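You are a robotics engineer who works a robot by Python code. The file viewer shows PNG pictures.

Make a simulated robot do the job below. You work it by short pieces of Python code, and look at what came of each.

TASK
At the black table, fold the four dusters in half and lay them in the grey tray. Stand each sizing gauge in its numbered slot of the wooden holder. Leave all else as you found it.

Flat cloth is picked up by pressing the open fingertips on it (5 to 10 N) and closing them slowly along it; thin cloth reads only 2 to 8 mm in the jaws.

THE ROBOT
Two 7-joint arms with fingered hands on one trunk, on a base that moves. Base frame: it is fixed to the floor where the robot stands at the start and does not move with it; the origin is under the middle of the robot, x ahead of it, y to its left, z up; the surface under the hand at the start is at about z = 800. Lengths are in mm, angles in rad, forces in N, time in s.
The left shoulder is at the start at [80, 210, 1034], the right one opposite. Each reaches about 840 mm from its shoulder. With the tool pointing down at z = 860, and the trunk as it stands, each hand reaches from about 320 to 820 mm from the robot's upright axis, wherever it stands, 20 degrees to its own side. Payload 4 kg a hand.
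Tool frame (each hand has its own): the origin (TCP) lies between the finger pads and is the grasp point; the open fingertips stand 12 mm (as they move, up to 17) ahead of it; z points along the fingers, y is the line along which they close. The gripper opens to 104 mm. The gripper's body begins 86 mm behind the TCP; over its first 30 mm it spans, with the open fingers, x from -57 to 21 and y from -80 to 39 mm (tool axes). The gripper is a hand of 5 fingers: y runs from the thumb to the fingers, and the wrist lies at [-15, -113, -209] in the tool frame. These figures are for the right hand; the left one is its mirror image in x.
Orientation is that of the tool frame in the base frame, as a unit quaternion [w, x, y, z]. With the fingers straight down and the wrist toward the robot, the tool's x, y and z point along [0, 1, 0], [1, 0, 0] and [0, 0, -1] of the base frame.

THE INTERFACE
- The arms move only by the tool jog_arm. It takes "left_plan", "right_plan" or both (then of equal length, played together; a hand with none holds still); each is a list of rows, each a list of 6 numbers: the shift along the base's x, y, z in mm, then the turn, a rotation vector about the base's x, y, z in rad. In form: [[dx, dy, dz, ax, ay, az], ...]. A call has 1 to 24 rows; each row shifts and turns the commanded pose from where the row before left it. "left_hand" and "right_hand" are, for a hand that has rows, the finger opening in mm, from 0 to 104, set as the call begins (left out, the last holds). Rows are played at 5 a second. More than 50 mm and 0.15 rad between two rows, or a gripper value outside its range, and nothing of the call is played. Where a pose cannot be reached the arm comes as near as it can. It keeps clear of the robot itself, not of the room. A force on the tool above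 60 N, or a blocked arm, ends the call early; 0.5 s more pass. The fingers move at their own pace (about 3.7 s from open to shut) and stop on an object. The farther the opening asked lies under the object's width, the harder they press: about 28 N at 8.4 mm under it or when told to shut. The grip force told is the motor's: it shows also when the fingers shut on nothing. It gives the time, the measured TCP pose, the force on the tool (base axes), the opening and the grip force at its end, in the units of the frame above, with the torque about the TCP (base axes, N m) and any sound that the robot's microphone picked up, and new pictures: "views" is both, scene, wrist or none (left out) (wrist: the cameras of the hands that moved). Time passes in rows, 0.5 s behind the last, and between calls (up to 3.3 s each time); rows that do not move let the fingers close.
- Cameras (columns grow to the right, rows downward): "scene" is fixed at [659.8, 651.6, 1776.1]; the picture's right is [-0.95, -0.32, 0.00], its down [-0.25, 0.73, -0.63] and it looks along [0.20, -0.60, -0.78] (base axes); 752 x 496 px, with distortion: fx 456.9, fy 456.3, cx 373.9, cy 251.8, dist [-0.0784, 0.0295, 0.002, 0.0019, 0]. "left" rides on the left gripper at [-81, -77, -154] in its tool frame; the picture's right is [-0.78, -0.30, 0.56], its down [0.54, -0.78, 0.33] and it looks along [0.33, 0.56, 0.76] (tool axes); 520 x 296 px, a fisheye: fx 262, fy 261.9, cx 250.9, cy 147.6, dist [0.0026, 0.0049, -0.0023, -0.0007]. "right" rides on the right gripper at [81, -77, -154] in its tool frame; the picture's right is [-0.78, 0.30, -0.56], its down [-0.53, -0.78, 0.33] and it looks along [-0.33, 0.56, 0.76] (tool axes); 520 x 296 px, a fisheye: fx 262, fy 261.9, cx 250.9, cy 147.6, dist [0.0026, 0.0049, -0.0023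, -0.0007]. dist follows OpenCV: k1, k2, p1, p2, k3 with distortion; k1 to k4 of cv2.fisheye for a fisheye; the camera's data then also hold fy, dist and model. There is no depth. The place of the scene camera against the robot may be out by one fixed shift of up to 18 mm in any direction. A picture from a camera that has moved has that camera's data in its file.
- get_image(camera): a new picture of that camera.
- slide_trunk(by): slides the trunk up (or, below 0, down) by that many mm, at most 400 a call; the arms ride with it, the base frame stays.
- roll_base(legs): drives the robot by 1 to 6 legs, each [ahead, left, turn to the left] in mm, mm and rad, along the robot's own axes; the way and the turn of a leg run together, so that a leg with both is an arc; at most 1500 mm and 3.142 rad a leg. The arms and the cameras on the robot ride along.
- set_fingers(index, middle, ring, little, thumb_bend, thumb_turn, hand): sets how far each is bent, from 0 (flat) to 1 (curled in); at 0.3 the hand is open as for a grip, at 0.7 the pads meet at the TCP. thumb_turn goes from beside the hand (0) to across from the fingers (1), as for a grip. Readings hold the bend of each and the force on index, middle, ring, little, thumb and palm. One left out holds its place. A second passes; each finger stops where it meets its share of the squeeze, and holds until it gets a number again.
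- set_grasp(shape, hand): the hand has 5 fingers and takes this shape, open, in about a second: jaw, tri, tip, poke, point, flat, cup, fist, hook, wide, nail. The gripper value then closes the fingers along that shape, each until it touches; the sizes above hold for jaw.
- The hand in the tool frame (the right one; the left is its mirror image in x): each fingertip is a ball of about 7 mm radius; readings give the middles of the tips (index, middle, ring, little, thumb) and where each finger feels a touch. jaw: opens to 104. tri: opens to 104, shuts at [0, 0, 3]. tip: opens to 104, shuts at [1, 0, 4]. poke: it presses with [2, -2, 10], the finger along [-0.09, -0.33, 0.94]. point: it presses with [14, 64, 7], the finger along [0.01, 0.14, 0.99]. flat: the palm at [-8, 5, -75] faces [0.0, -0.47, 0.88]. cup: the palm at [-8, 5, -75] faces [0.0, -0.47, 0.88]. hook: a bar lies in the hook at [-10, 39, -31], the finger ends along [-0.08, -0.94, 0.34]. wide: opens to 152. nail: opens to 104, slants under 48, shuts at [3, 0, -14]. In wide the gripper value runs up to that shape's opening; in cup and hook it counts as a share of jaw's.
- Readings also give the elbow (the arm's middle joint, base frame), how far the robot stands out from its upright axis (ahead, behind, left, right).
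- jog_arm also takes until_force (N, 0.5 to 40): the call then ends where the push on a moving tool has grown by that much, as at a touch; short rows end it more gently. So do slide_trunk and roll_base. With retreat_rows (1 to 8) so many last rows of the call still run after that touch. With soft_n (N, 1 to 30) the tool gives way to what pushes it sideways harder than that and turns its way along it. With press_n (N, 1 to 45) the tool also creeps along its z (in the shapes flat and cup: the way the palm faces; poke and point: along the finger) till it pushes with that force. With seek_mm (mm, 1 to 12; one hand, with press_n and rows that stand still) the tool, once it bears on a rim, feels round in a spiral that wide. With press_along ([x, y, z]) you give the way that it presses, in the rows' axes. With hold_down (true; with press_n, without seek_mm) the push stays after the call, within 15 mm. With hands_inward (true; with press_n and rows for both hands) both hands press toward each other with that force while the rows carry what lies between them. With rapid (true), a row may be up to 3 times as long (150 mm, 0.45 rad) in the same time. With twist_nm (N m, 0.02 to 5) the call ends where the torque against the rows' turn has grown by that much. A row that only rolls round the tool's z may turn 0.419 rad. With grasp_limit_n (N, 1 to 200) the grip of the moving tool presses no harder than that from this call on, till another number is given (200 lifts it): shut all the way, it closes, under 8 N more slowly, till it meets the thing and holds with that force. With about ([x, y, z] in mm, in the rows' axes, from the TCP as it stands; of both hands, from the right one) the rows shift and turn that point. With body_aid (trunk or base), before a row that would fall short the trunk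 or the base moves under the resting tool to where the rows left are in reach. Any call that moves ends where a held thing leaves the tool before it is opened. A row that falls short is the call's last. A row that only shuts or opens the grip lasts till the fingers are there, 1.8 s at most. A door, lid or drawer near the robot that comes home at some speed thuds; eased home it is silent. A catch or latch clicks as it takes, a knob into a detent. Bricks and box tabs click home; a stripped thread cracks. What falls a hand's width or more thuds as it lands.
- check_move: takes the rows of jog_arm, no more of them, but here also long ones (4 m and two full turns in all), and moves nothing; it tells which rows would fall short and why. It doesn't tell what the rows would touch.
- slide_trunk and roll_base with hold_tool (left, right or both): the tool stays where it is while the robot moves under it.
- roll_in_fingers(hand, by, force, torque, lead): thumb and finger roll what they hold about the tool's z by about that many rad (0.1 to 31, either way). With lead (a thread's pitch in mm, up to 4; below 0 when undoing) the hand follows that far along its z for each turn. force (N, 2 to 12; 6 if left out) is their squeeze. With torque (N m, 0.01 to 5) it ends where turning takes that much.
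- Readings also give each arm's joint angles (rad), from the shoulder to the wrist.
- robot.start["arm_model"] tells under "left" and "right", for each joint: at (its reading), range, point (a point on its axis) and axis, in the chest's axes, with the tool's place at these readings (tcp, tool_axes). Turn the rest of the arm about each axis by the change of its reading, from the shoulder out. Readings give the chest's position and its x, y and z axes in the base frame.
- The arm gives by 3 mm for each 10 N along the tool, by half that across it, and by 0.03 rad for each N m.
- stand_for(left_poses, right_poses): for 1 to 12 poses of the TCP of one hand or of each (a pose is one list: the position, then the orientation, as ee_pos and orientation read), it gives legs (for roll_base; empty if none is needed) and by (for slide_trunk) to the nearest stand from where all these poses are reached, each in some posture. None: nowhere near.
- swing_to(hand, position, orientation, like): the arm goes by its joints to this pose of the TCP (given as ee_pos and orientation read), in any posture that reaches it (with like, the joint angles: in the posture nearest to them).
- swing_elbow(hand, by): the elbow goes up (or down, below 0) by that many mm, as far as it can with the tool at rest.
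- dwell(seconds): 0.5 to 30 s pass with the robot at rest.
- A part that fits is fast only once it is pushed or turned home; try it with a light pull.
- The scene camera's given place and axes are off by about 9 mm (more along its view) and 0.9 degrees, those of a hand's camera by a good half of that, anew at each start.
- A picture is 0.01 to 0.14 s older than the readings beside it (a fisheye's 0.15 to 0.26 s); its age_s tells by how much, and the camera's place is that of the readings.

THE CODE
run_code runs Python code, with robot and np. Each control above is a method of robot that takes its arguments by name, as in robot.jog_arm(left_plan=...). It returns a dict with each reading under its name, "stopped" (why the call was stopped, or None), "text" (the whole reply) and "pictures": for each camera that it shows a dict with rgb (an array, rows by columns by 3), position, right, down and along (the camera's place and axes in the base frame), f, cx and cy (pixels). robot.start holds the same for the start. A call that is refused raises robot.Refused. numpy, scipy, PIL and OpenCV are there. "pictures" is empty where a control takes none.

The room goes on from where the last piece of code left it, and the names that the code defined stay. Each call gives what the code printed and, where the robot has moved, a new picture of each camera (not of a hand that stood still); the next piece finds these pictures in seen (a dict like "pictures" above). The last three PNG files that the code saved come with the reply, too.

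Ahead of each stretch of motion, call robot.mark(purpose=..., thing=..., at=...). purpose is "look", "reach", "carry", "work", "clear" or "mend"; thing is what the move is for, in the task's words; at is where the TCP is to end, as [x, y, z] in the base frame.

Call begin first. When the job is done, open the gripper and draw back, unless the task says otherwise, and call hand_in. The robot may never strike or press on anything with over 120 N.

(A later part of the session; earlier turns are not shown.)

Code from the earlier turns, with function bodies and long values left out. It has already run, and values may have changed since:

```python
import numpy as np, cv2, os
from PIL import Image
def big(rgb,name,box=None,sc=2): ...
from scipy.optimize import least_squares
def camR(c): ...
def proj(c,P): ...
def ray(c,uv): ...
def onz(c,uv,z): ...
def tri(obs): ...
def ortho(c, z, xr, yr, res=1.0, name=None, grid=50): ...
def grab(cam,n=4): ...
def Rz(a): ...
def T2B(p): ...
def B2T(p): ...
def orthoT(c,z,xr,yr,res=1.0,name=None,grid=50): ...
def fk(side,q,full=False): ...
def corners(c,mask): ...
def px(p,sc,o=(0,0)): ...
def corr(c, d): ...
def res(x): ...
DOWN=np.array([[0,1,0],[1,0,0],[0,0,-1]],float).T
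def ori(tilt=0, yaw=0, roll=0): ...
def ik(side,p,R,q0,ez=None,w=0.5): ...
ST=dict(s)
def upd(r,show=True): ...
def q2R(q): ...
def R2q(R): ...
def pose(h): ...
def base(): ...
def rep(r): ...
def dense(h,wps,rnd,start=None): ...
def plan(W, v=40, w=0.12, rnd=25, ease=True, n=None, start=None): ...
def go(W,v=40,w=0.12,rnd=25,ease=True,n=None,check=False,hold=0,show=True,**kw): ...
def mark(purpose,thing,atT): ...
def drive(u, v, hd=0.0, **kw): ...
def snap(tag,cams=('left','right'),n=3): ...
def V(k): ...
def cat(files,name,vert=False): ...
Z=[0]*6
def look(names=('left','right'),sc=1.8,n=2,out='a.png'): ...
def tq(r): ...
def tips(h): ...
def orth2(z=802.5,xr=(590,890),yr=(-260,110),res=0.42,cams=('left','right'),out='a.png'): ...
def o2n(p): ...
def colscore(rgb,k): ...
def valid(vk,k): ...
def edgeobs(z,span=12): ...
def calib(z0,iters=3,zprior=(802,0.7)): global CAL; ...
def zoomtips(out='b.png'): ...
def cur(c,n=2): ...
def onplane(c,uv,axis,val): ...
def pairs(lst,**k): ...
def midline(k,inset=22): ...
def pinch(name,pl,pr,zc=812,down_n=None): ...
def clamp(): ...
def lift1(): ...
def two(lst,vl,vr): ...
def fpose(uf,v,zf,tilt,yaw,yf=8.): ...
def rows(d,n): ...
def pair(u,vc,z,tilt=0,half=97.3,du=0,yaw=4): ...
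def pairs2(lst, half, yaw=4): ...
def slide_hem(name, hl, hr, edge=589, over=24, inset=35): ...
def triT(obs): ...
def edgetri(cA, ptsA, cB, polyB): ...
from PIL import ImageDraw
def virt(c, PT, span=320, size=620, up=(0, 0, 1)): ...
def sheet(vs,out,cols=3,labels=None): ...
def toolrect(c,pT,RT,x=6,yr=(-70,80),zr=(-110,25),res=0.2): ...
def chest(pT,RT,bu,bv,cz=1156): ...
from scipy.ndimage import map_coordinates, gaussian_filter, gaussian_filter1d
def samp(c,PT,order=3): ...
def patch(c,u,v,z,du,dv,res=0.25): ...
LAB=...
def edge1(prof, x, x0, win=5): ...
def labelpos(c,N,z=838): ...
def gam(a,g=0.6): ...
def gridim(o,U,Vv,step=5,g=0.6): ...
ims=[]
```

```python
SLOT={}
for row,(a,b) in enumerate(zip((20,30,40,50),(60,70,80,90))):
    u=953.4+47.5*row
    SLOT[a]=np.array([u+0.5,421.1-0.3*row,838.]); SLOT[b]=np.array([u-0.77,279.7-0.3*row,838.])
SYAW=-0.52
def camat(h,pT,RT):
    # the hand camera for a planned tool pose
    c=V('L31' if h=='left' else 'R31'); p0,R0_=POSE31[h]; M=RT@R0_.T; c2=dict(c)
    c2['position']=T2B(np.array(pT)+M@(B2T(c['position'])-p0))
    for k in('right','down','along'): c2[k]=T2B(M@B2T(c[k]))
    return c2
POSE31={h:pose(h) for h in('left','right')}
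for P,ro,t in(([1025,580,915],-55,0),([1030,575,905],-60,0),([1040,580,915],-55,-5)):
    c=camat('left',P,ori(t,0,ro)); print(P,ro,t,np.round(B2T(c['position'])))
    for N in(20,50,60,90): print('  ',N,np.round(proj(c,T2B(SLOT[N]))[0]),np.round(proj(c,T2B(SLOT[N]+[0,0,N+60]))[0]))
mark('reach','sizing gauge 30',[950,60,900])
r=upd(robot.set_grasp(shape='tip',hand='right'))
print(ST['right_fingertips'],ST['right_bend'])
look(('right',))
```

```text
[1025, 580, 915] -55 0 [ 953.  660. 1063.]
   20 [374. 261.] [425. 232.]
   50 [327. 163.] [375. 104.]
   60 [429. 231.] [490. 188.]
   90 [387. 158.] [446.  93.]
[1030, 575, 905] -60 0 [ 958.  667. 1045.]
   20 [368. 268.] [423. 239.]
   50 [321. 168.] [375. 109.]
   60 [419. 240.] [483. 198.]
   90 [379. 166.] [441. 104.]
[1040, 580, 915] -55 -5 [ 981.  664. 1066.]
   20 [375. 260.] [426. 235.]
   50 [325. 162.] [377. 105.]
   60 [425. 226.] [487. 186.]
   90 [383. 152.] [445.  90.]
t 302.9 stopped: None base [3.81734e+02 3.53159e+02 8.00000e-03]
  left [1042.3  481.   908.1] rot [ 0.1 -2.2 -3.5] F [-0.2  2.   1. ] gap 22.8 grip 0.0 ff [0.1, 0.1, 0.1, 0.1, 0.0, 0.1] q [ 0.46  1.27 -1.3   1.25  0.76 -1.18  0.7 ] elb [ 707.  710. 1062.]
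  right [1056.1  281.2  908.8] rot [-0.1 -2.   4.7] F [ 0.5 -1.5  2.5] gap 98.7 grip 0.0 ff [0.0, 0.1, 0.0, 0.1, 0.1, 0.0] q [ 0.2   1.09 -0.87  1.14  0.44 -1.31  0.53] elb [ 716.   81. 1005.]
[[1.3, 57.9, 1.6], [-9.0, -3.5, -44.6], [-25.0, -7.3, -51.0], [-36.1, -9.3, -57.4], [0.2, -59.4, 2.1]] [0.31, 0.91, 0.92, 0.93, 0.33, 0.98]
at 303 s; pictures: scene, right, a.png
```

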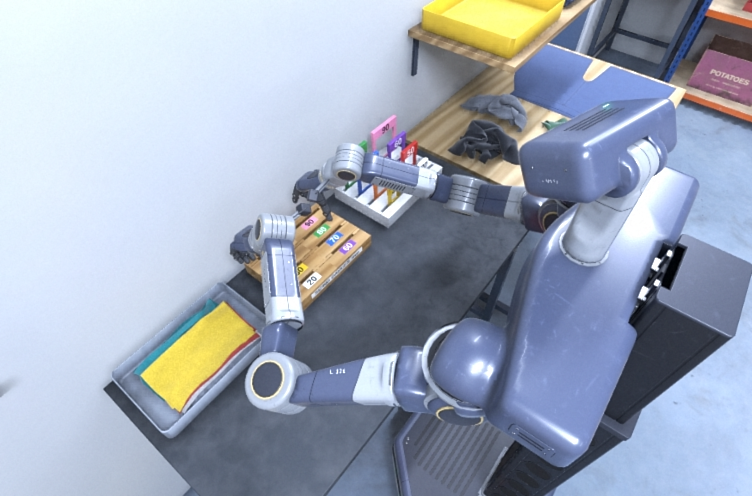

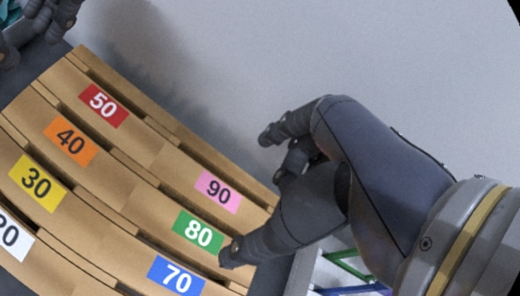

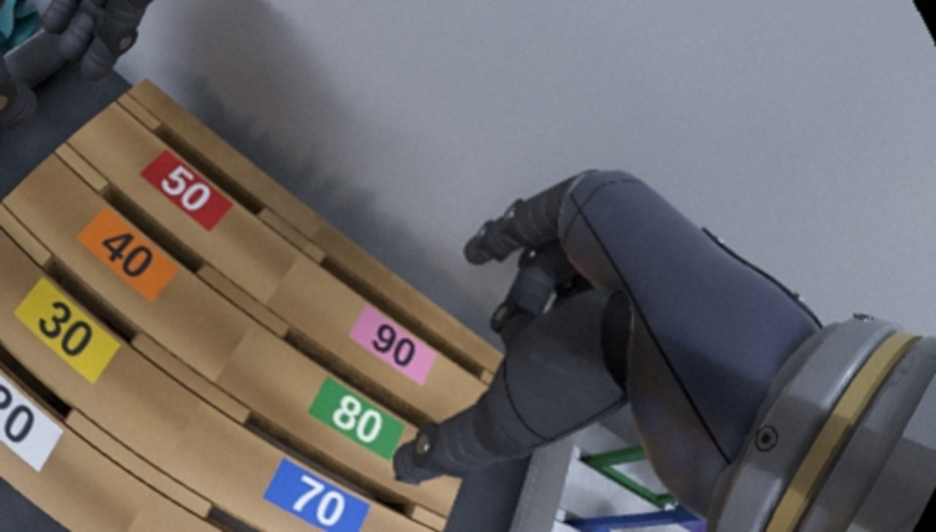

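```python
VV={k:virt(V(k),[1000,0,870],380) for k in['L1','L7','R10','R9','R12','R11']}
S=lambda p:(V('S0'),px(p,7,(325,105)))
print('rack FL top',triT([S((443,797)),(VV['R9'],(125,487)),(VV['R11'],(113,482)),(VV['R10'],(158,528))]))
print('rack FL bot',triT([S((443,862)),(VV['R9'],(133,555)),(VV['R11'],(127,538)),(VV['R10'],(168,583))]))
print('rack FR top',triT([S((826,438)),(VV['L1'],(583,468)),(VV['L7'],(577,469)),(VV['R12'],(595,380))]))
# front top corners (left,right)
print('30L',triT([S((444,578)),(VV['R9'],(186,314)),(VV['R11'],(182,323))]))
print('30R',triT([S((532,519)),(VV['R9'],(291,303)),(VV['R11'],(283,315)),(VV['L1'],(236,316))]))
print('40L',triT([S((342,523)),(VV['R9'],(150,265)),(VV['R11'],(155,270)),(VV['L1'],(145,256))]))
print('40R',triT([S((445,446)),(VV['R9'],(266,256)),(VV['R11'],(268,262)),(VV['L1'],(256,257))]))
print('70L',triT([S((225,443)),(VV['R9'],(101,199)),(VV['R11'],(113,198)),(VV['L1'],(136,172))]))
print('70R',triT([S((376,323)),(VV['R9'],(258,186)),(VV['R11'],(268,184)),(VV['L1'],(291,175))]))
print('80L',triT([S((126,380)),(VV['R11'],(93,160)),(VV['L1'],(147,128))]))
print('80R',triT([S((292,255)),(VV['R9'],(241,157)),(VV['R11'],(255,147)),(VV['L1'],(304,131))]))
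print('90L',triT([S((333,198)),(VV['R9'],(279,135)),(VV['R11'],(298,123))]))
print('90R',triT([S((500,76)),(VV['R9'],(426,125)),(VV['R11'],(459,110))]))
print('20L',triT([S((660,420)),(VV['L1'],(407,348)),(VV['L7'],(403,344))]))
print('20R',triT([S((724,376)),(VV['L1'],(494,351)),(VV['L7'],(489,347))]))
```

```text
rack FL top (array([907.6, 134.4, 841.8]), [array([-0.2, -0.1]), array([-0.5, -0.4]), array([ 2.5, -3.2]), array([-0.9,  5.2])])
rack FL bot (array([907.4, 133.2, 803.2]), [array([-0.2, -0.4]), array([2.1, 0.1]), array([-2.2,  0.1]), array([0.5, 2.2])])
rack FR top (array([ 903.7, -144.8,  843.9]), [array([-0.2, -0.6]), array([-2.1,  3.1]), array([-0.4,  1.7]), array([ 0.9, -1.1])])
30L (array([941.8,  90.1, 906.1]), [array([-0.2,  0.6]), array([ 4.2, -2.5]), array([-1.6, -0.4])])
30R (array([939.5,  35.8, 903.1]), [array([-0.7, -0.3]), array([ 5.3, -1.7]), array([-0.5, -0.9]), array([-3.4,  4.4])])
40L (array([988.7,  94.9, 914.5]), [array([-0.1,  0.1]), array([5.2, 2.5]), array([-1.3,  2.6]), array([-2. , -5.8])])
40R (array([986.3,  30.7, 913. ]), [array([-0.4, -0.1]), array([ 4.5, -0.4]), array([-1.4, -0.6]), array([-2. ,  1.6])])
70L (array([1036.2,  109.2,  942.1]), [array([-0.1, -0.1]), array([4.3, 0.2]), array([-2.4,  1.4]), array([-1.3, -1.1])])
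70R (array([1034.6,   15.3,  942. ]), [array([-0.6,  0.2]), array([ 5.1, -1.3]), array([-0.3, -1.1]), array([-2.5,  1.6])])
80L (array([1083.4,  112.7,  951.8]), [array([0. , 0.1]), array([-0.4, -0.7]), array([0.5, 0.1])])
80R (array([1081.5,   10.3,  951.5]), [array([-0.4,  0.3]), array([ 2.8, -1.1]), array([-0.6, -2.5]), array([-0.8,  2.6])])
90L (array([1081.4,  -17.8,  963.6]), [array([-0.3,  0.4]), array([ 3.7, -0.5]), array([-2.1, -0.9])])
90R (array([1078.1, -131.6,  963.5]), [array([-0.3,  0.3]), array([3. , 0.3]), array([-1.4, -1.5])])
20L (array([935., -55., 894.]), [array([0. , 0.4]), array([ 1. , -0.5]), array([ 0.1, -1.5])])
20R (array([931. , -97.1, 896.1]), [array([-0. , -0.6]), array([-0.8,  1.6]), array([-1.1,  1.4])])
at 303 s; pictures: none, as the robot has not moved
```

```python
RACK={30:(944.5,62.5),40:(991.5,62.5),70:(1039.5,62.3),80:(1086.5,61.5),20:(940,-75.5),50:(988,-75.3),60:(1036,-75),90:(1083.7,-74.7)}
def TOP(N): return 872.6+N
RG=ori(3,-0.8)
W={'right':[([925,225,935],ori(3,2)),([925,95,945],RG),([944,62.5,925],RG)],
   'left':[([1035,525,920],ori(1,-2,-22)),([1027,570,917],ori(0,0,-48)),([1025,580,915],ori(0,0,-55))]}
go(W,v=32,w=0.12,rnd=30,check=True)
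r=go(W,v=32,w=0.12,rnd=30,right_hand=24,hold=1,grasp_limit_n=14)
snap('32',n=6)
print(ST['right_fingertips'])
look()
```

```text
12 rows: every row is in reach
t 305.7 stopped: None base [3.81734e+02 3.53159e+02 6.00000e-03]
  left [1025.2  580.4  915.3] rot [-55.2  -0.2   0.1] F [-3.9 -1.3  1.6] gap 22.8 grip 0.0 ff [0.0, 0.0, 0.0, 0.1, 0.1, 0.0] q [ 0.79  0.94 -0.86  1.    1.6  -1.08  0.06] elb [614. 744. 969.]
  right [943.8  61.7 924.8] rot [ 0.1 -3.  -0.8] F [-0.6 -1.2  3.9] gap 25.5 grip 0.1 ff [0.0, 0.0, 0.0, 0.0, 0.0, 0.0] q [ 0.85  0.82 -0.81  1.7   0.55 -1.51  0.21] elb [592. -22. 941.]
[[-0.1, 18.8, 4.3], [-8.6, -4.2, -46.5], [-25.6, -6.4, -55.5], [-35.5, -8.5, -61.5], [-0.3, -20.1, 3.2]]
at 306 s; pictures: scene, right, left, a.png
```

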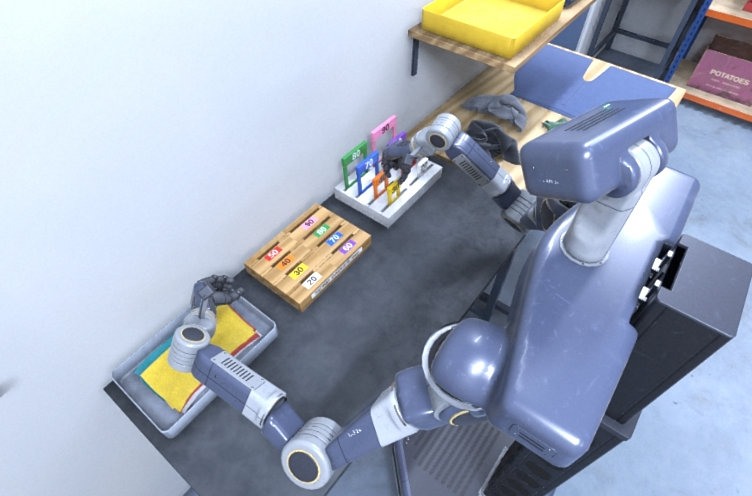

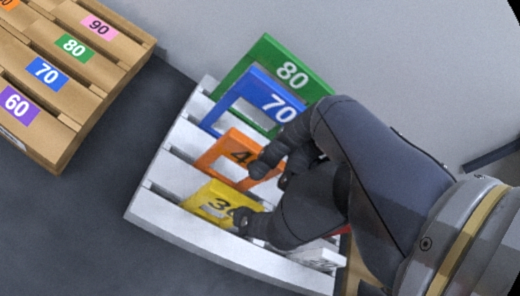

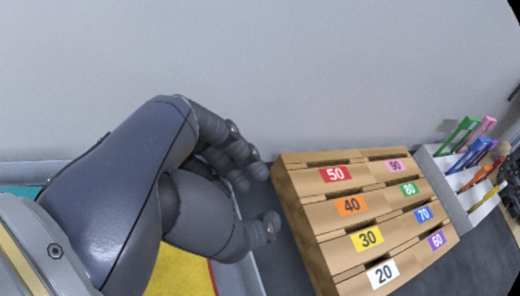

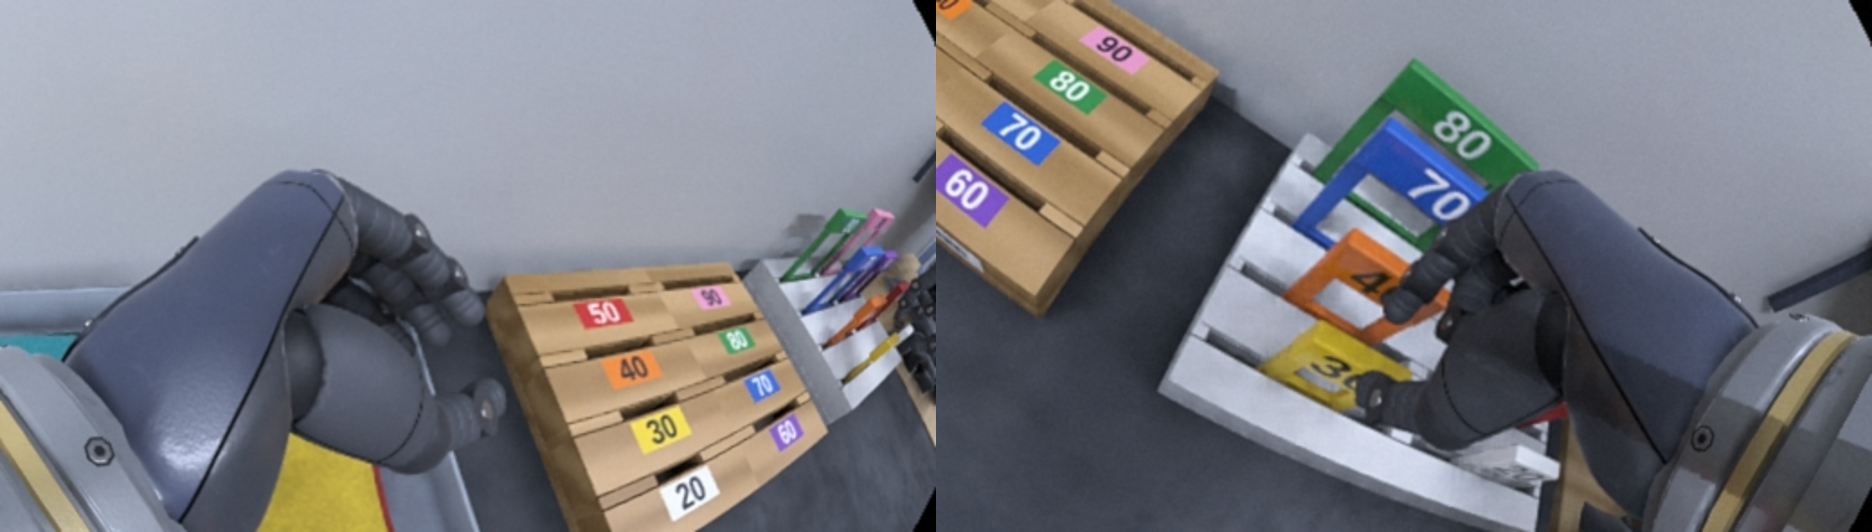

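```python
def face(c,u,v,z,dv,dz,res=0.25):
    Zg,Vv=np.meshgrid(np.arange(z+dz,z-dz-1e-6,-res),np.arange(v+dv,v-dv-1e-6,-res),indexing='ij')
    o,ok=samp(c,np.stack([np.full_like(Zg,u),Vv,Zg],-1)); o[~ok]=0; return o,ok,Zg[:,0],Vv[0]
c=V('R32'); print(B2T(c['position']))
ims=[]
for N in(30,40,70,80):
    o,ok,U,Vv=patch(c,RACK[N][0],RACK[N][1]+10,TOP(N),16,56,0.125); ims.append(gridim(o,U,Vv,g=0.8))
sheet(ims,'a.png',2)
ims=[]
for N in(30,40,70,80):
    o,ok,U,Vv=face(c,RACK[N][0]-4,RACK[N][1]+5,890,58,70,0.25); ims.append(gridim(o,U,Vv,step=10,g=0.8))
sheet(ims,'b.png',4)
sheet([virt(V('L32'),[1015,60,890],260,800)['rgb'],virt(c,[1000,62,880],260,800)['rgb']],'c.png',2)
```

```text
[ 854.50044064  145.89757903 1076.65317674]
at 306 s; pictures: a.png, b.png, c.png
```

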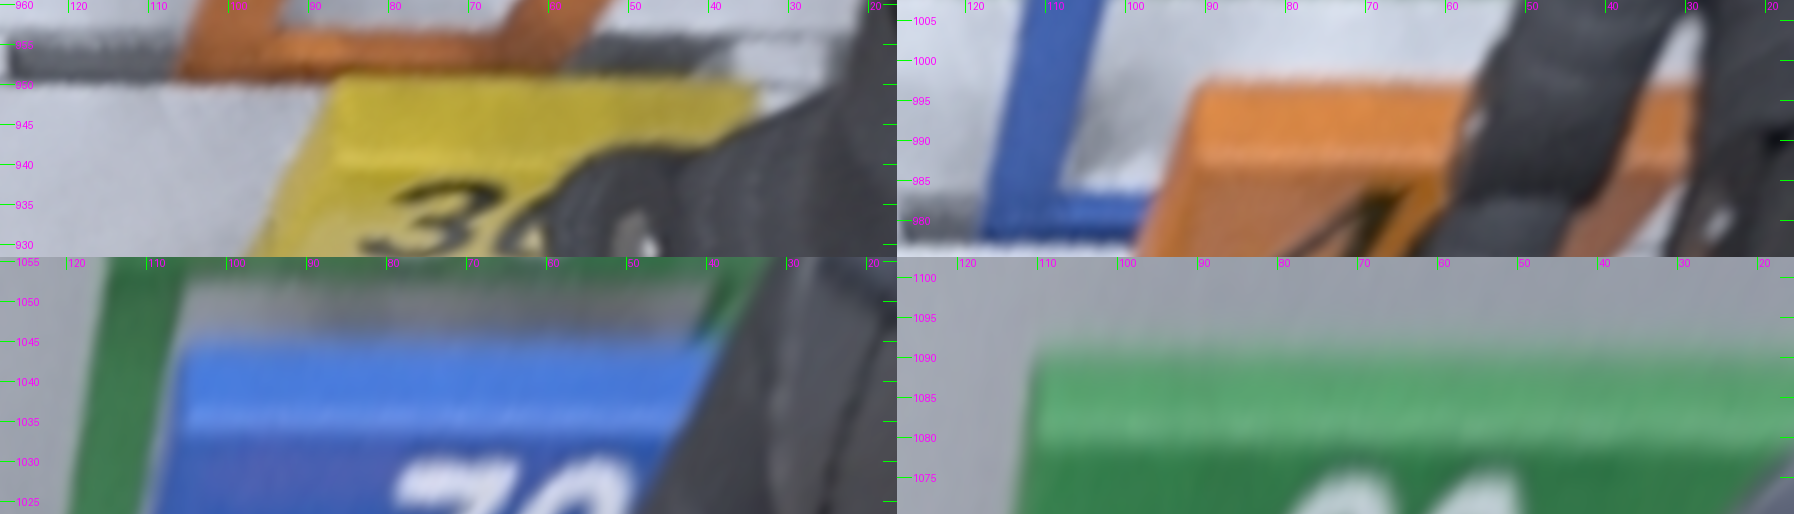

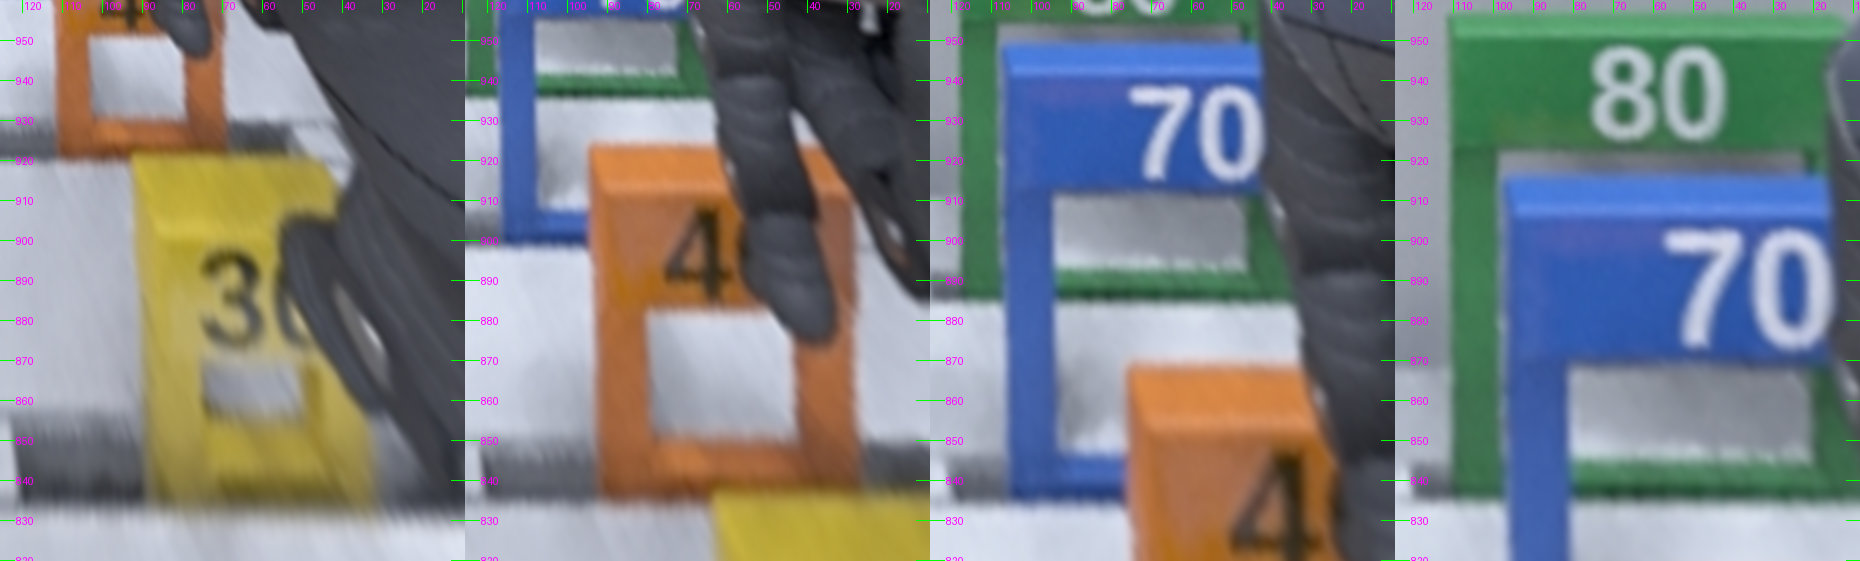

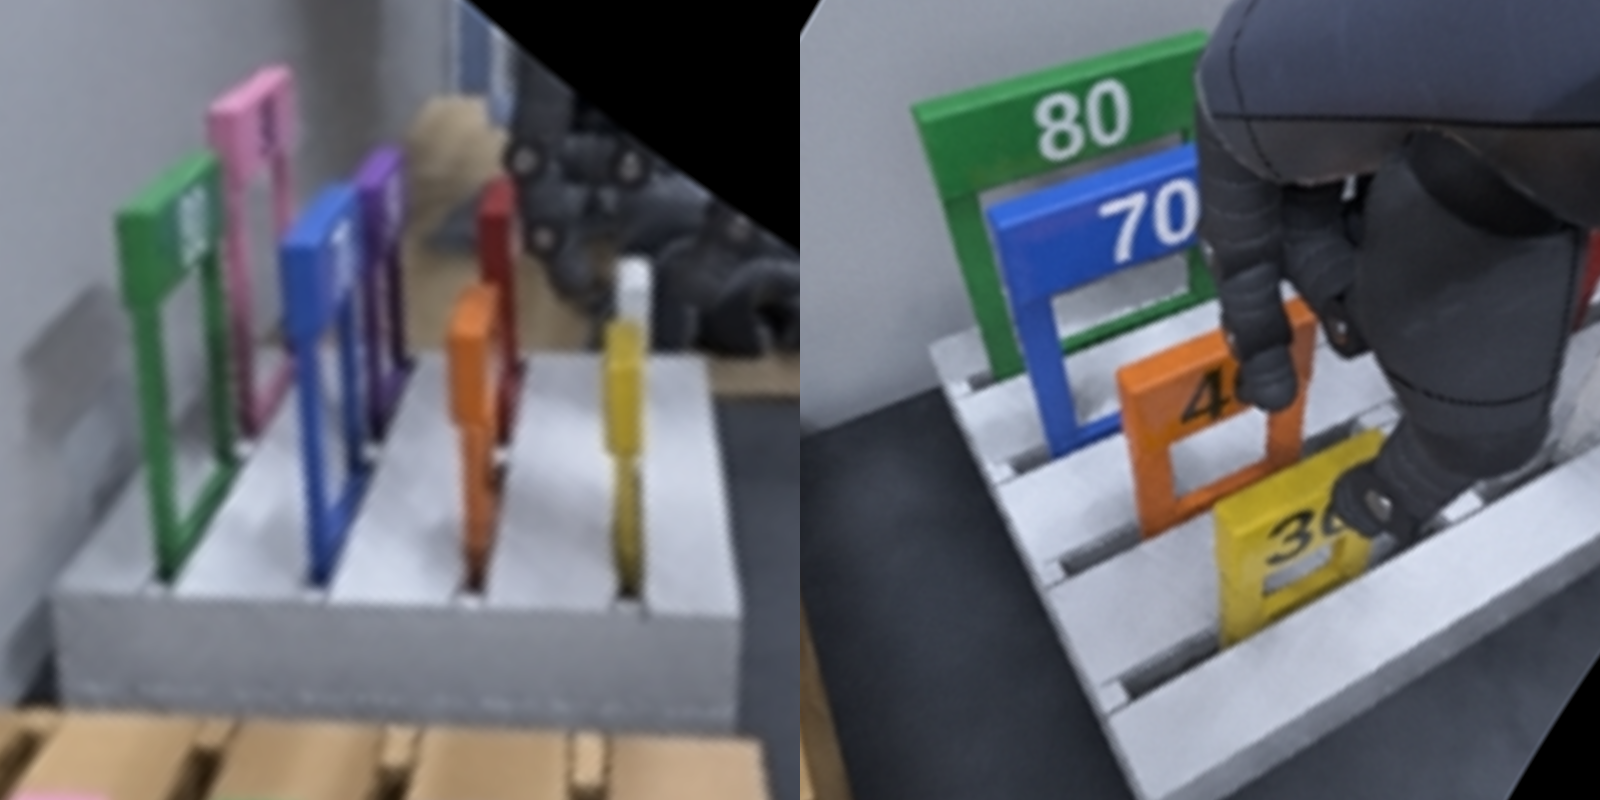

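```python
RACK.update({30:(945,60.4),40:(992,60.1),70:(1039,59.7),80:(1085.8,59.4)})
mark('reach','sizing gauge 30',[945,60.4,894.5])
r=go({'right':[([945.3,60.4,910],RG),([945.3,60.4,894.5],RG)]},n=5,rnd=6,right_hand=21,until_force=8)
r=upd(robot.jog_arm(right_plan=[Z]*3,right_hand=0,grasp_limit_n=14))
print(ST['right_fingertips'],ST.get('right_touch'))
snap('33',n=4)
sheet([virt(V('L33'),[985,60,890],200,700)['rgb'],virt(V('R33'),[955,62,880],160,700)['rgb']],'a.png',2)
```

```text
t 307.4 stopped: None base [3.81734e+02 3.53159e+02 8.00000e-03]
  left [1025.2  580.   915.3] rot [-55.1   0.    0.1] F [-3.9 -1.3  1.5] gap 22.8 grip 0.1 ff [0.1, 0.1, 0.0, 0.0, 0.0, 0.0] q [ 0.79  0.94 -0.86  1.01  1.6  -1.08  0.06] elb [614. 744. 969.]
  right [945.1  60.8 894.4] rot [ 0.1 -3.  -0.9] F [-0.5 -3.5  0.6] gap 19.8 grip 0.1 ff [0.0, 0.0, 0.1, 0.0, 0.0, 0.0] q [ 0.87  0.74 -0.84  1.68  0.5  -1.44  0.18] elb [578. -12. 926.]
t 309.3 stopped: None base [3.81734e+02 3.53159e+02 6.00000e-03]
  left [1025.2  580.   915.3] rot [-55.1   0.    0.1] F [-3.8 -1.4  1.6] gap 22.8 grip 0.0 ff [0.0, 0.0, 0.1, 0.0, 0.0, 0.0] q [ 0.79  0.94 -0.86  1.01  1.6  -1.08  0.06] elb [614. 744. 969.]
  right [945.   60.9 894.6] rot [ 0.1 -3.  -0.9] F [-1.  -3.9  0.8] gap 7.5 grip 13.7 ff [12.5, 0.0, 0.0, 0.1, 13.2, 0.1] q [ 0.87  0.74 -0.84  1.68  0.5  -1.44  0.18] elb [578. -12. 926.]
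[[2.6, 7.7, 4.3], [-8.3, -3.9, -54.9], [-25.1, -7.4, -62.2], [-36.2, -7.8, -67.8], [-0.2, -12.5, 2.5]] [[2.3, 3.4, 4.1], None, None, None, [0.2, -8.3, 3.2]]
at 309 s; pictures: scene, right, a.png
```

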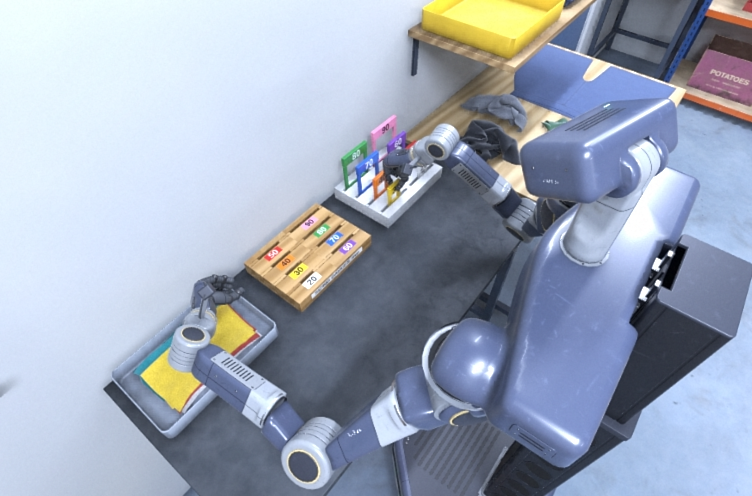

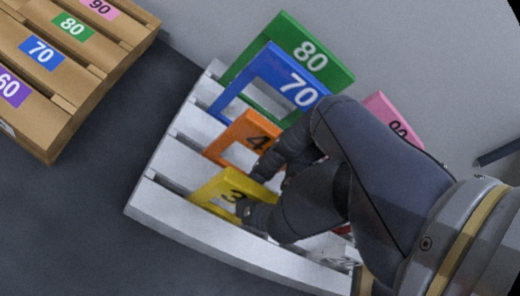

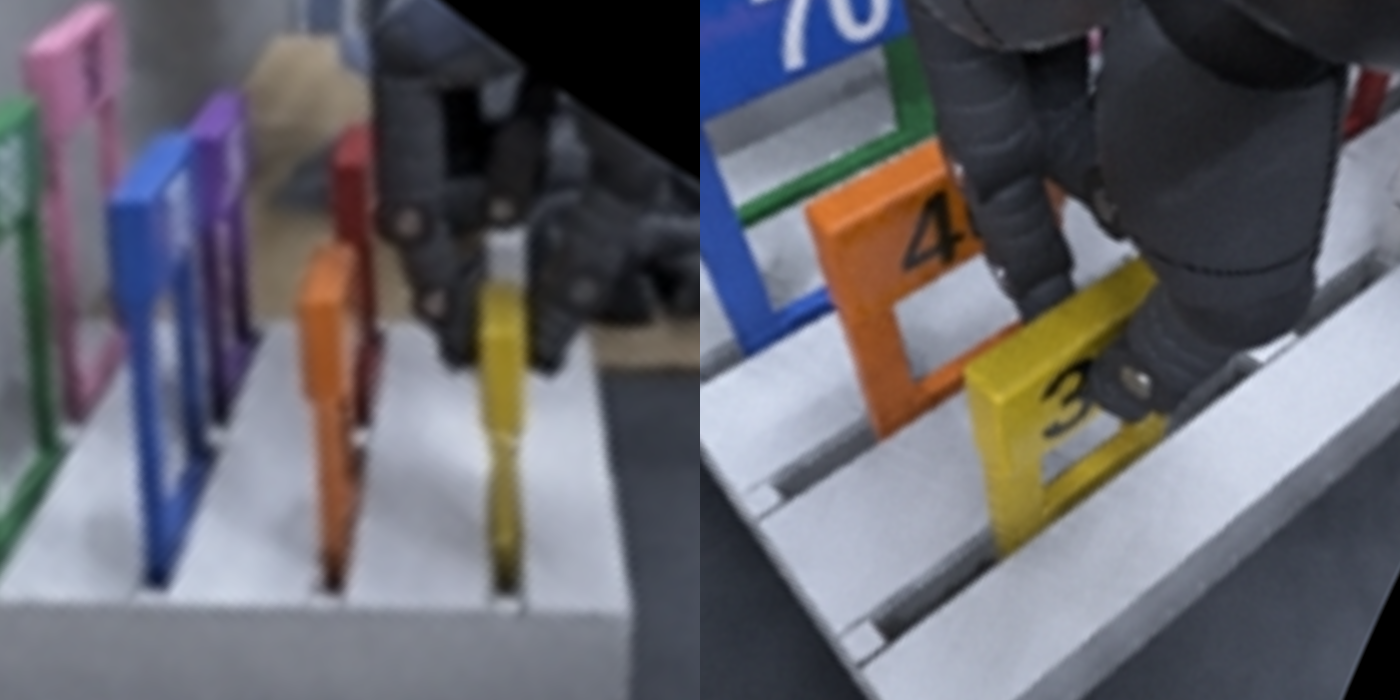

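```python
mark('carry','sizing gauge 30',[1003,420.8,950])
r=upd(robot.jog_arm(right_plan=rows([0,0,50],7),until_force=8))
print(ST['right_fingertips'],ST.get('right_touch'))
snap('34',n=4)
sheet([virt(V('L34'),[985,60,890],200,700)['rgb'],virt(V('R34'),[955,62,910],160,700)['rgb']],'a.png',2)
```

```text
t 311.6 stopped: None base [3.81734e+02 3.53159e+02 6.00000e-03]
  left [1025.2  580.   915.3] rot [-55.1   0.    0.1] F [-3.9 -0.9  1.8] gap 22.8 grip 0.0 ff [0.0, 0.0, 0.0, 0.0, 0.0, 0.0] q [ 0.79  0.94 -0.86  1.01  1.6  -1.08  0.06] elb [614. 744. 969.]
  right [945.2  61.1 944.3] rot [ 0.2 -3.1 -0.9] F [ 1.  -2.7 -0.2] gap 5.7 grip 13.8 ff [12.9, 0.0, 0.0, 0.1, 13.0, 0.1] q [ 0.84  0.87 -0.79  1.7   0.58 -1.55  0.23] elb [602. -28. 952.]
[[1.0, 7.8, 4.3], [-8.8, -3.0, -58.6], [-25.7, -5.7, -65.8], [-36.8, -6.3, -69.7], [0.4, -14.1, 3.6]] [[1.8, 4.5, 4.5], None, None, None, [-0.1, -8.0, 3.2]]
at 312 s; pictures: scene, right, a.png
```

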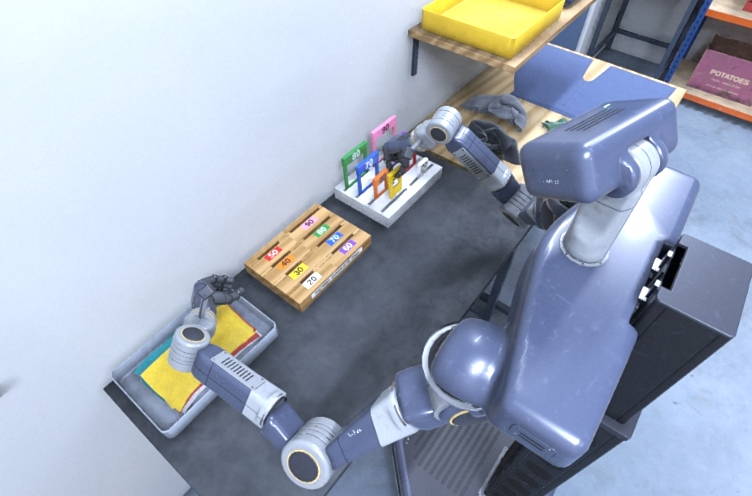

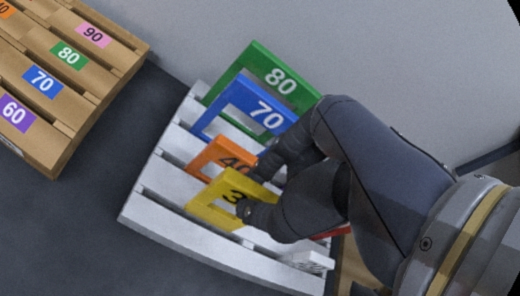

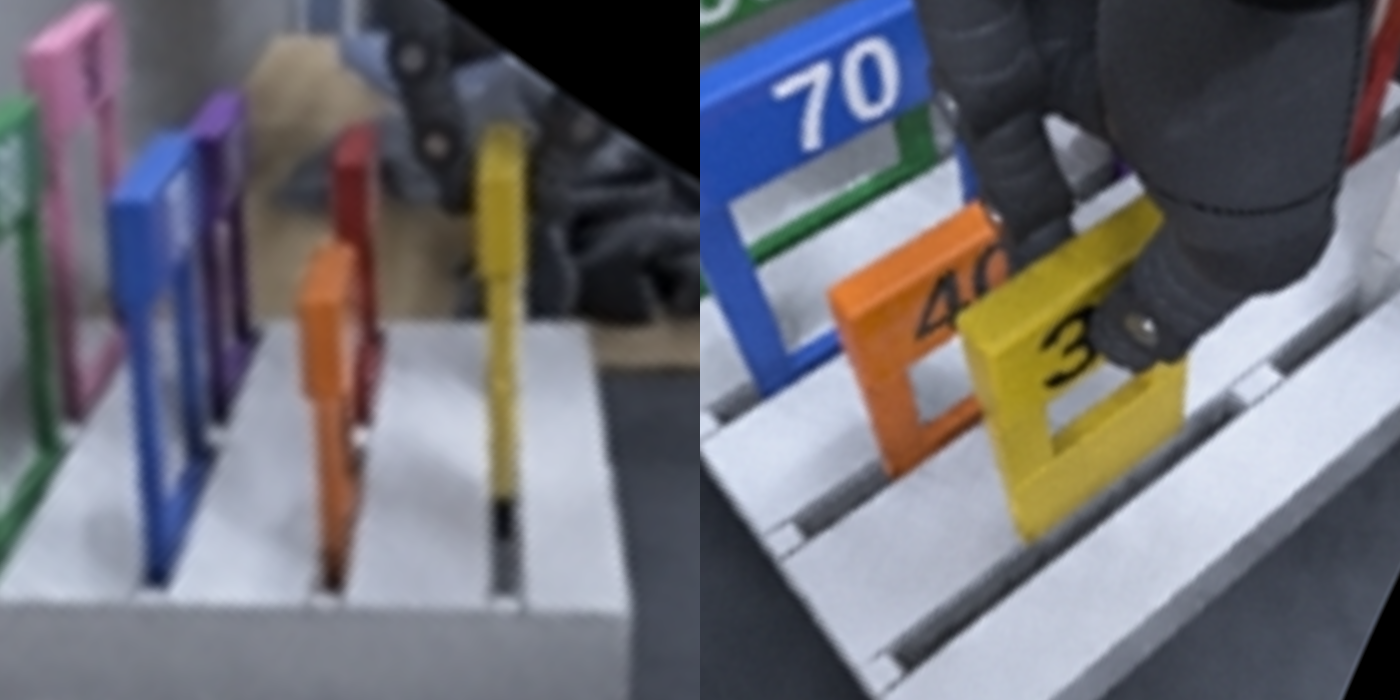

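```python
GD=dict(tb=10.,tf=6.,hb=30.,hl=34.,fr=12.)
def gboxes(N,d):
    W=N/2+d['fr']; tb,tf,hb,hl=d['tb']/2,d['tf']/2,d['hb'],d['hl']
    return np.array([[[-tb,-W,-hb],[tb,W,0]],[[-tf,N/2,-hb-N],[tf,W,-hb]],[[-tf,-W,-hb-N],[tf,-N/2,-hb]],[[-tf,-W,-hb-N-hl],[tf,W,-hb-N]]])
def gpose(x): return np.array(x[:3]),ori(x[3],x[4],x[5])@DOWN.T   # top centre; tilt,yaw,roll (deg)
def hits(o,D,B):
    t0=(B[None,:,0]-o)/D[:,None]; t1=(B[None,:,1]-o)/D[:,None]
    a=np.minimum(t0,t1).max(2); b=np.maximum(t0,t1).min(2); return (a<b).any(1)
def gsamples(N,d,step=2.5):
    S=[]
    for bi,B in enumerate(gboxes(N,d)):
        for ax in range(3):
            o=[k for k in range(3) if k!=ax]; n=max(1,int((B[1,ax]-B[0,ax])/step))
            for i in(0,1):
                for j in(0,1):
                    for t in(np.arange(n)+.5)/n:
                        f=np.zeros(3); f[ax]=t; f[o[0]]=i; f[o[1]]=j; S.append([bi,ax,*f])
    return np.array(S)
def gpts(S,N,d,x):
    B=gboxes(N,d)[S[:,0].astype(int)]; p,R=gpose(x); return (B[:,0]+S[:,2:]*(B[:,1]-B[:,0]))@R.T+p
def chroma(a): a=np.asarray(a,float)+12; return a/a.sum(-1,keepdims=True)
def gobs(c,N,d,x,win,zmin=-1e9,col=None):
    S=gsamples(N,d); P=gpts(S,N,d,x); p,R=gpose(x); T=R.T[S[:,1].astype(int)]
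    uv=proj(c,T2B(P)); t=proj(c,T2B(P+T))-uv; ln=np.linalg.norm(t,axis=1); t/=ln[:,None]; n=np.c_[t[:,1],-t[:,0]]
    o=R.T@(B2T(c['position'])-p); B=gboxes(N,d)
    H=lambda q:hits(o,B2T(ray(c,q))@R,B)
    a,b=H(uv+0.15*n),H(uv-0.15*n); n[a]*=-1
    h,w=c['rgb'].shape[:2]
    m=(a!=b)&(P[:,2]>zmin)&(uv[:,0]>4)&(uv[:,0]<w-5)&(uv[:,1]>4)&(uv[:,1]<h-5)
    m&=~H(uv+2.2*n)&H(uv-1.6*n)&H(uv-1.0*n+t)&H(uv-1.0*n-t)
    S,uv,n,t,ln=S[m],uv[m],n[m],t[m],ln[m]
    s=np.arange(-win-2.5,win+2.51,0.1); im=c['rgb'].astype(float)
    Q=uv[:,None,None]+s[None,:,None,None]*n[:,None,None]+np.array([-.7,0,.7])[None,None,:,None]*t[:,None,None]
    pr=np.stack([map_coordinates(im[...,k],[Q[...,1],Q[...,0]],order=3,mode='nearest') for k in range(3)],-1).mean(2)
    g=np.linalg.norm(gaussian_filter1d(pr,3,axis=1,order=1),axis=2)*10
    keep=[];off=[]
    for i in range(len(S)):
        best=None
        for j in np.where((g[i,1:-1]>g[i,:-2])&(g[i,1:-1]>=g[i,2:]))[0]+1:
            if abs(s[j])>win or g[i,j]<9: continue
            ci,co=pr[i,j-13],pr[i,j+15]
            if N==20: di,do=abs(ci.mean()-col.mean())/400+np.linalg.norm(chroma(ci)-chroma(col)),abs(co.mean()-col.mean())/400+np.linalg.norm(chroma(co)-chroma(col))
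            else: di,do=np.linalg.norm(chroma(ci)-chroma(col)),np.linalg.norm(chroma(co)-chroma(col))
            if di>(0.11 if N!=20 else 0.16) or do<di+0.02: continue
            sc=g[i,j]*np.exp(-.5*(s[j]/(win*.8))**2)
            if best is None or sc>best[0]: best=(sc,j)
        if best:
            j=best[1]; ww=np.clip(g[i,j-12:j+13]-0.6*g[i,j],0,None); keep.append(i); off.append((ww*s[j-12:j+13]).sum()/ww.sum())
    keep=np.array(keep,int); return S[keep],uv[keep]+np.array(off).reshape(-1,1)*n[keep],n[keep],np.clip(ln[keep]*1.5,0.2,1)**.5
def gcol(c,N,x,d=GD):
    p,R=gpose(x); W=N/2+6
    P=np.array([[-3,W,-30-N*f] for f in(.2,.5,.8)]+[[-5,W-1,-z] for z in(8,15,22)]+[[0,W-3,0],[0,W-8,0]])@R.T+p
    return np.median(samp(c,P,1)[0],0)
def gfit(cams,N,x0,free=(),sig=(5,5,2,8,8,8),wins=(3,2,1.5,1.2),zmin=-1e9,show=None,d0=None,verbose=True,cols=None):
    x=np.array(x0,float); d=dict(d0 or GD); x0=x.copy(); dd=np.array([d[k] for k in free])
    for win in wins:
        O=[gobs(c,N,d,x,win,zmin,gcol(c,N,x) if cols is None else cols[i]) for i,c in enumerate(cams)]
        def f(y):
            e=dict(d); e.update(zip(free,y[6:])); o=[]
            for c,(S,q,n,w) in zip(cams,O):
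                if len(S): o.append(((proj(c,T2B(gpts(S,N,e,y[:6])))-q)*n).sum(1)*w/0.3)
            return np.r_[np.concatenate(o),(y[:6]-x0)/np.array(sig),(y[6:]-dd)/4]
        sol=least_squares(f,np.r_[x,[d[k] for k in free]],loss='soft_l1'); x=sol.x[:6]; d.update(zip(free,sol.x[6:]))
    sd=np.sqrt(np.diag(np.linalg.inv(sol.jac.T@sol.jac)))*2
    if verbose: print(N,'n',[len(o[0]) for o in O],'res',np.median(np.abs(sol.fun)*.3).round(2),'x',np.round(x,1),'sd',np.round(sd,1),{k:round(d[k],1) for k in free})
    if show:
        ims=[]
        for c,(S,q,n,w) in zip(cams,O):
            v=virt(c,x[:3]-[0,0,(N+64)/2],N+120,800); I=Image.fromarray(v['rgb']); D=ImageDraw.Draw(I)
            for a in proj(v,T2B(gpts(gsamples(N,d,1.2),N,d,x))): D.point(tuple(a),fill=(0,255,255))
            if len(S):
                for a in proj(v,c['position']+100*ray(c,q)): D.ellipse([a[0]-1.5,a[1]-1.5,a[0]+1.5,a[1]+1.5],fill=(255,0,255))
            ims.append(np.array(I))
        sheet(ims,show,len(ims))
    return x,d
x,d=gfit([V('R34'),V('L34')],30,[943,60.5,952.5,0,0,0],free=('hl','tb','tf','fr','hb'),show='a.png')
x,d=gfit([V('R34')],30,[943,60.5,952.5,0,0,0],free=('hl','tb','tf','fr','hb'))
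for N in(40,70,80):
    gfit([V('R32'),V('R34'),V('L32')],N,[*RACK[N],TOP(N),0,-.8,0],free=('tb','tf','fr','hb'),zmin=846,show='b.png' if N==70 else None)
```

```text
30 n [57, 234] res 0.1 x [943.3  62.3 952.3  -1.4  -1.2  -2. ] sd [0.3 0.7 0.7 0.3 0.4 0.9 1.1 0.5 0.4 0.6 1. ] {'hl': np.float64(30.0), 'tb': np.float64(12.7), 'tf': np.float64(6.9), 'fr': np.float64(11.2), 'hb': np.float64(29.6)}
30 n [65] res 0.1 x [946.1  61.7 951.9  -2.6  -2.1  -3.9] sd [2.3 1.8 3.4 2.2 0.9 1.4 6.8 2.1 1.7 1.  5.3] {'hl': np.float64(30.9), 'tb': np.float64(7.7), 'tf': np.float64(6.0), 'fr': np.float64(11.9), 'hb': np.float64(31.5)}
40 n [107, 5, 73] res 0.13 x [ 9.918e+02  6.050e+01  9.132e+02 -4.300e+00 -4.000e-01  4.000e-01] sd [0.4 0.3 0.6 0.5 0.4 0.4 0.6 0.4 0.2 0.8] {'tb': np.float64(10.8), 'tf': np.float64(6.7), 'fr': np.float64(10.6), 'hb': np.float64(26.9)}
70 n [97, 26, 88] res 0.17 x [ 1.0387e+03  6.1000e+01  9.4150e+02 -3.1000e+00  8.0000e-01 -2.0000e-01] sd [0.4 0.3 0.5 0.4 0.3 0.3 1.1 0.6 0.3 0.8] {'tb': np.float64(17.8), 'tf': np.float64(10.4), 'fr': np.float64(10.0), 'hb': np.float64(24.3)}
80 n [155, 9, 138] res 0.11 x [ 1.0881e+03  5.8900e+01  9.5130e+02 -2.7000e+00 -3.0000e-01  1.0000e-01] sd [0.5 0.2 0.3 0.4 0.2 0.2 1.1 0.4 0.2 0.6] {'tb': np.float64(10.8), 'tf': np.float64(4.9), 'fr': np.float64(10.8), 'hb': np.float64(28.7)}
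at 312 s; pictures: a.png
```

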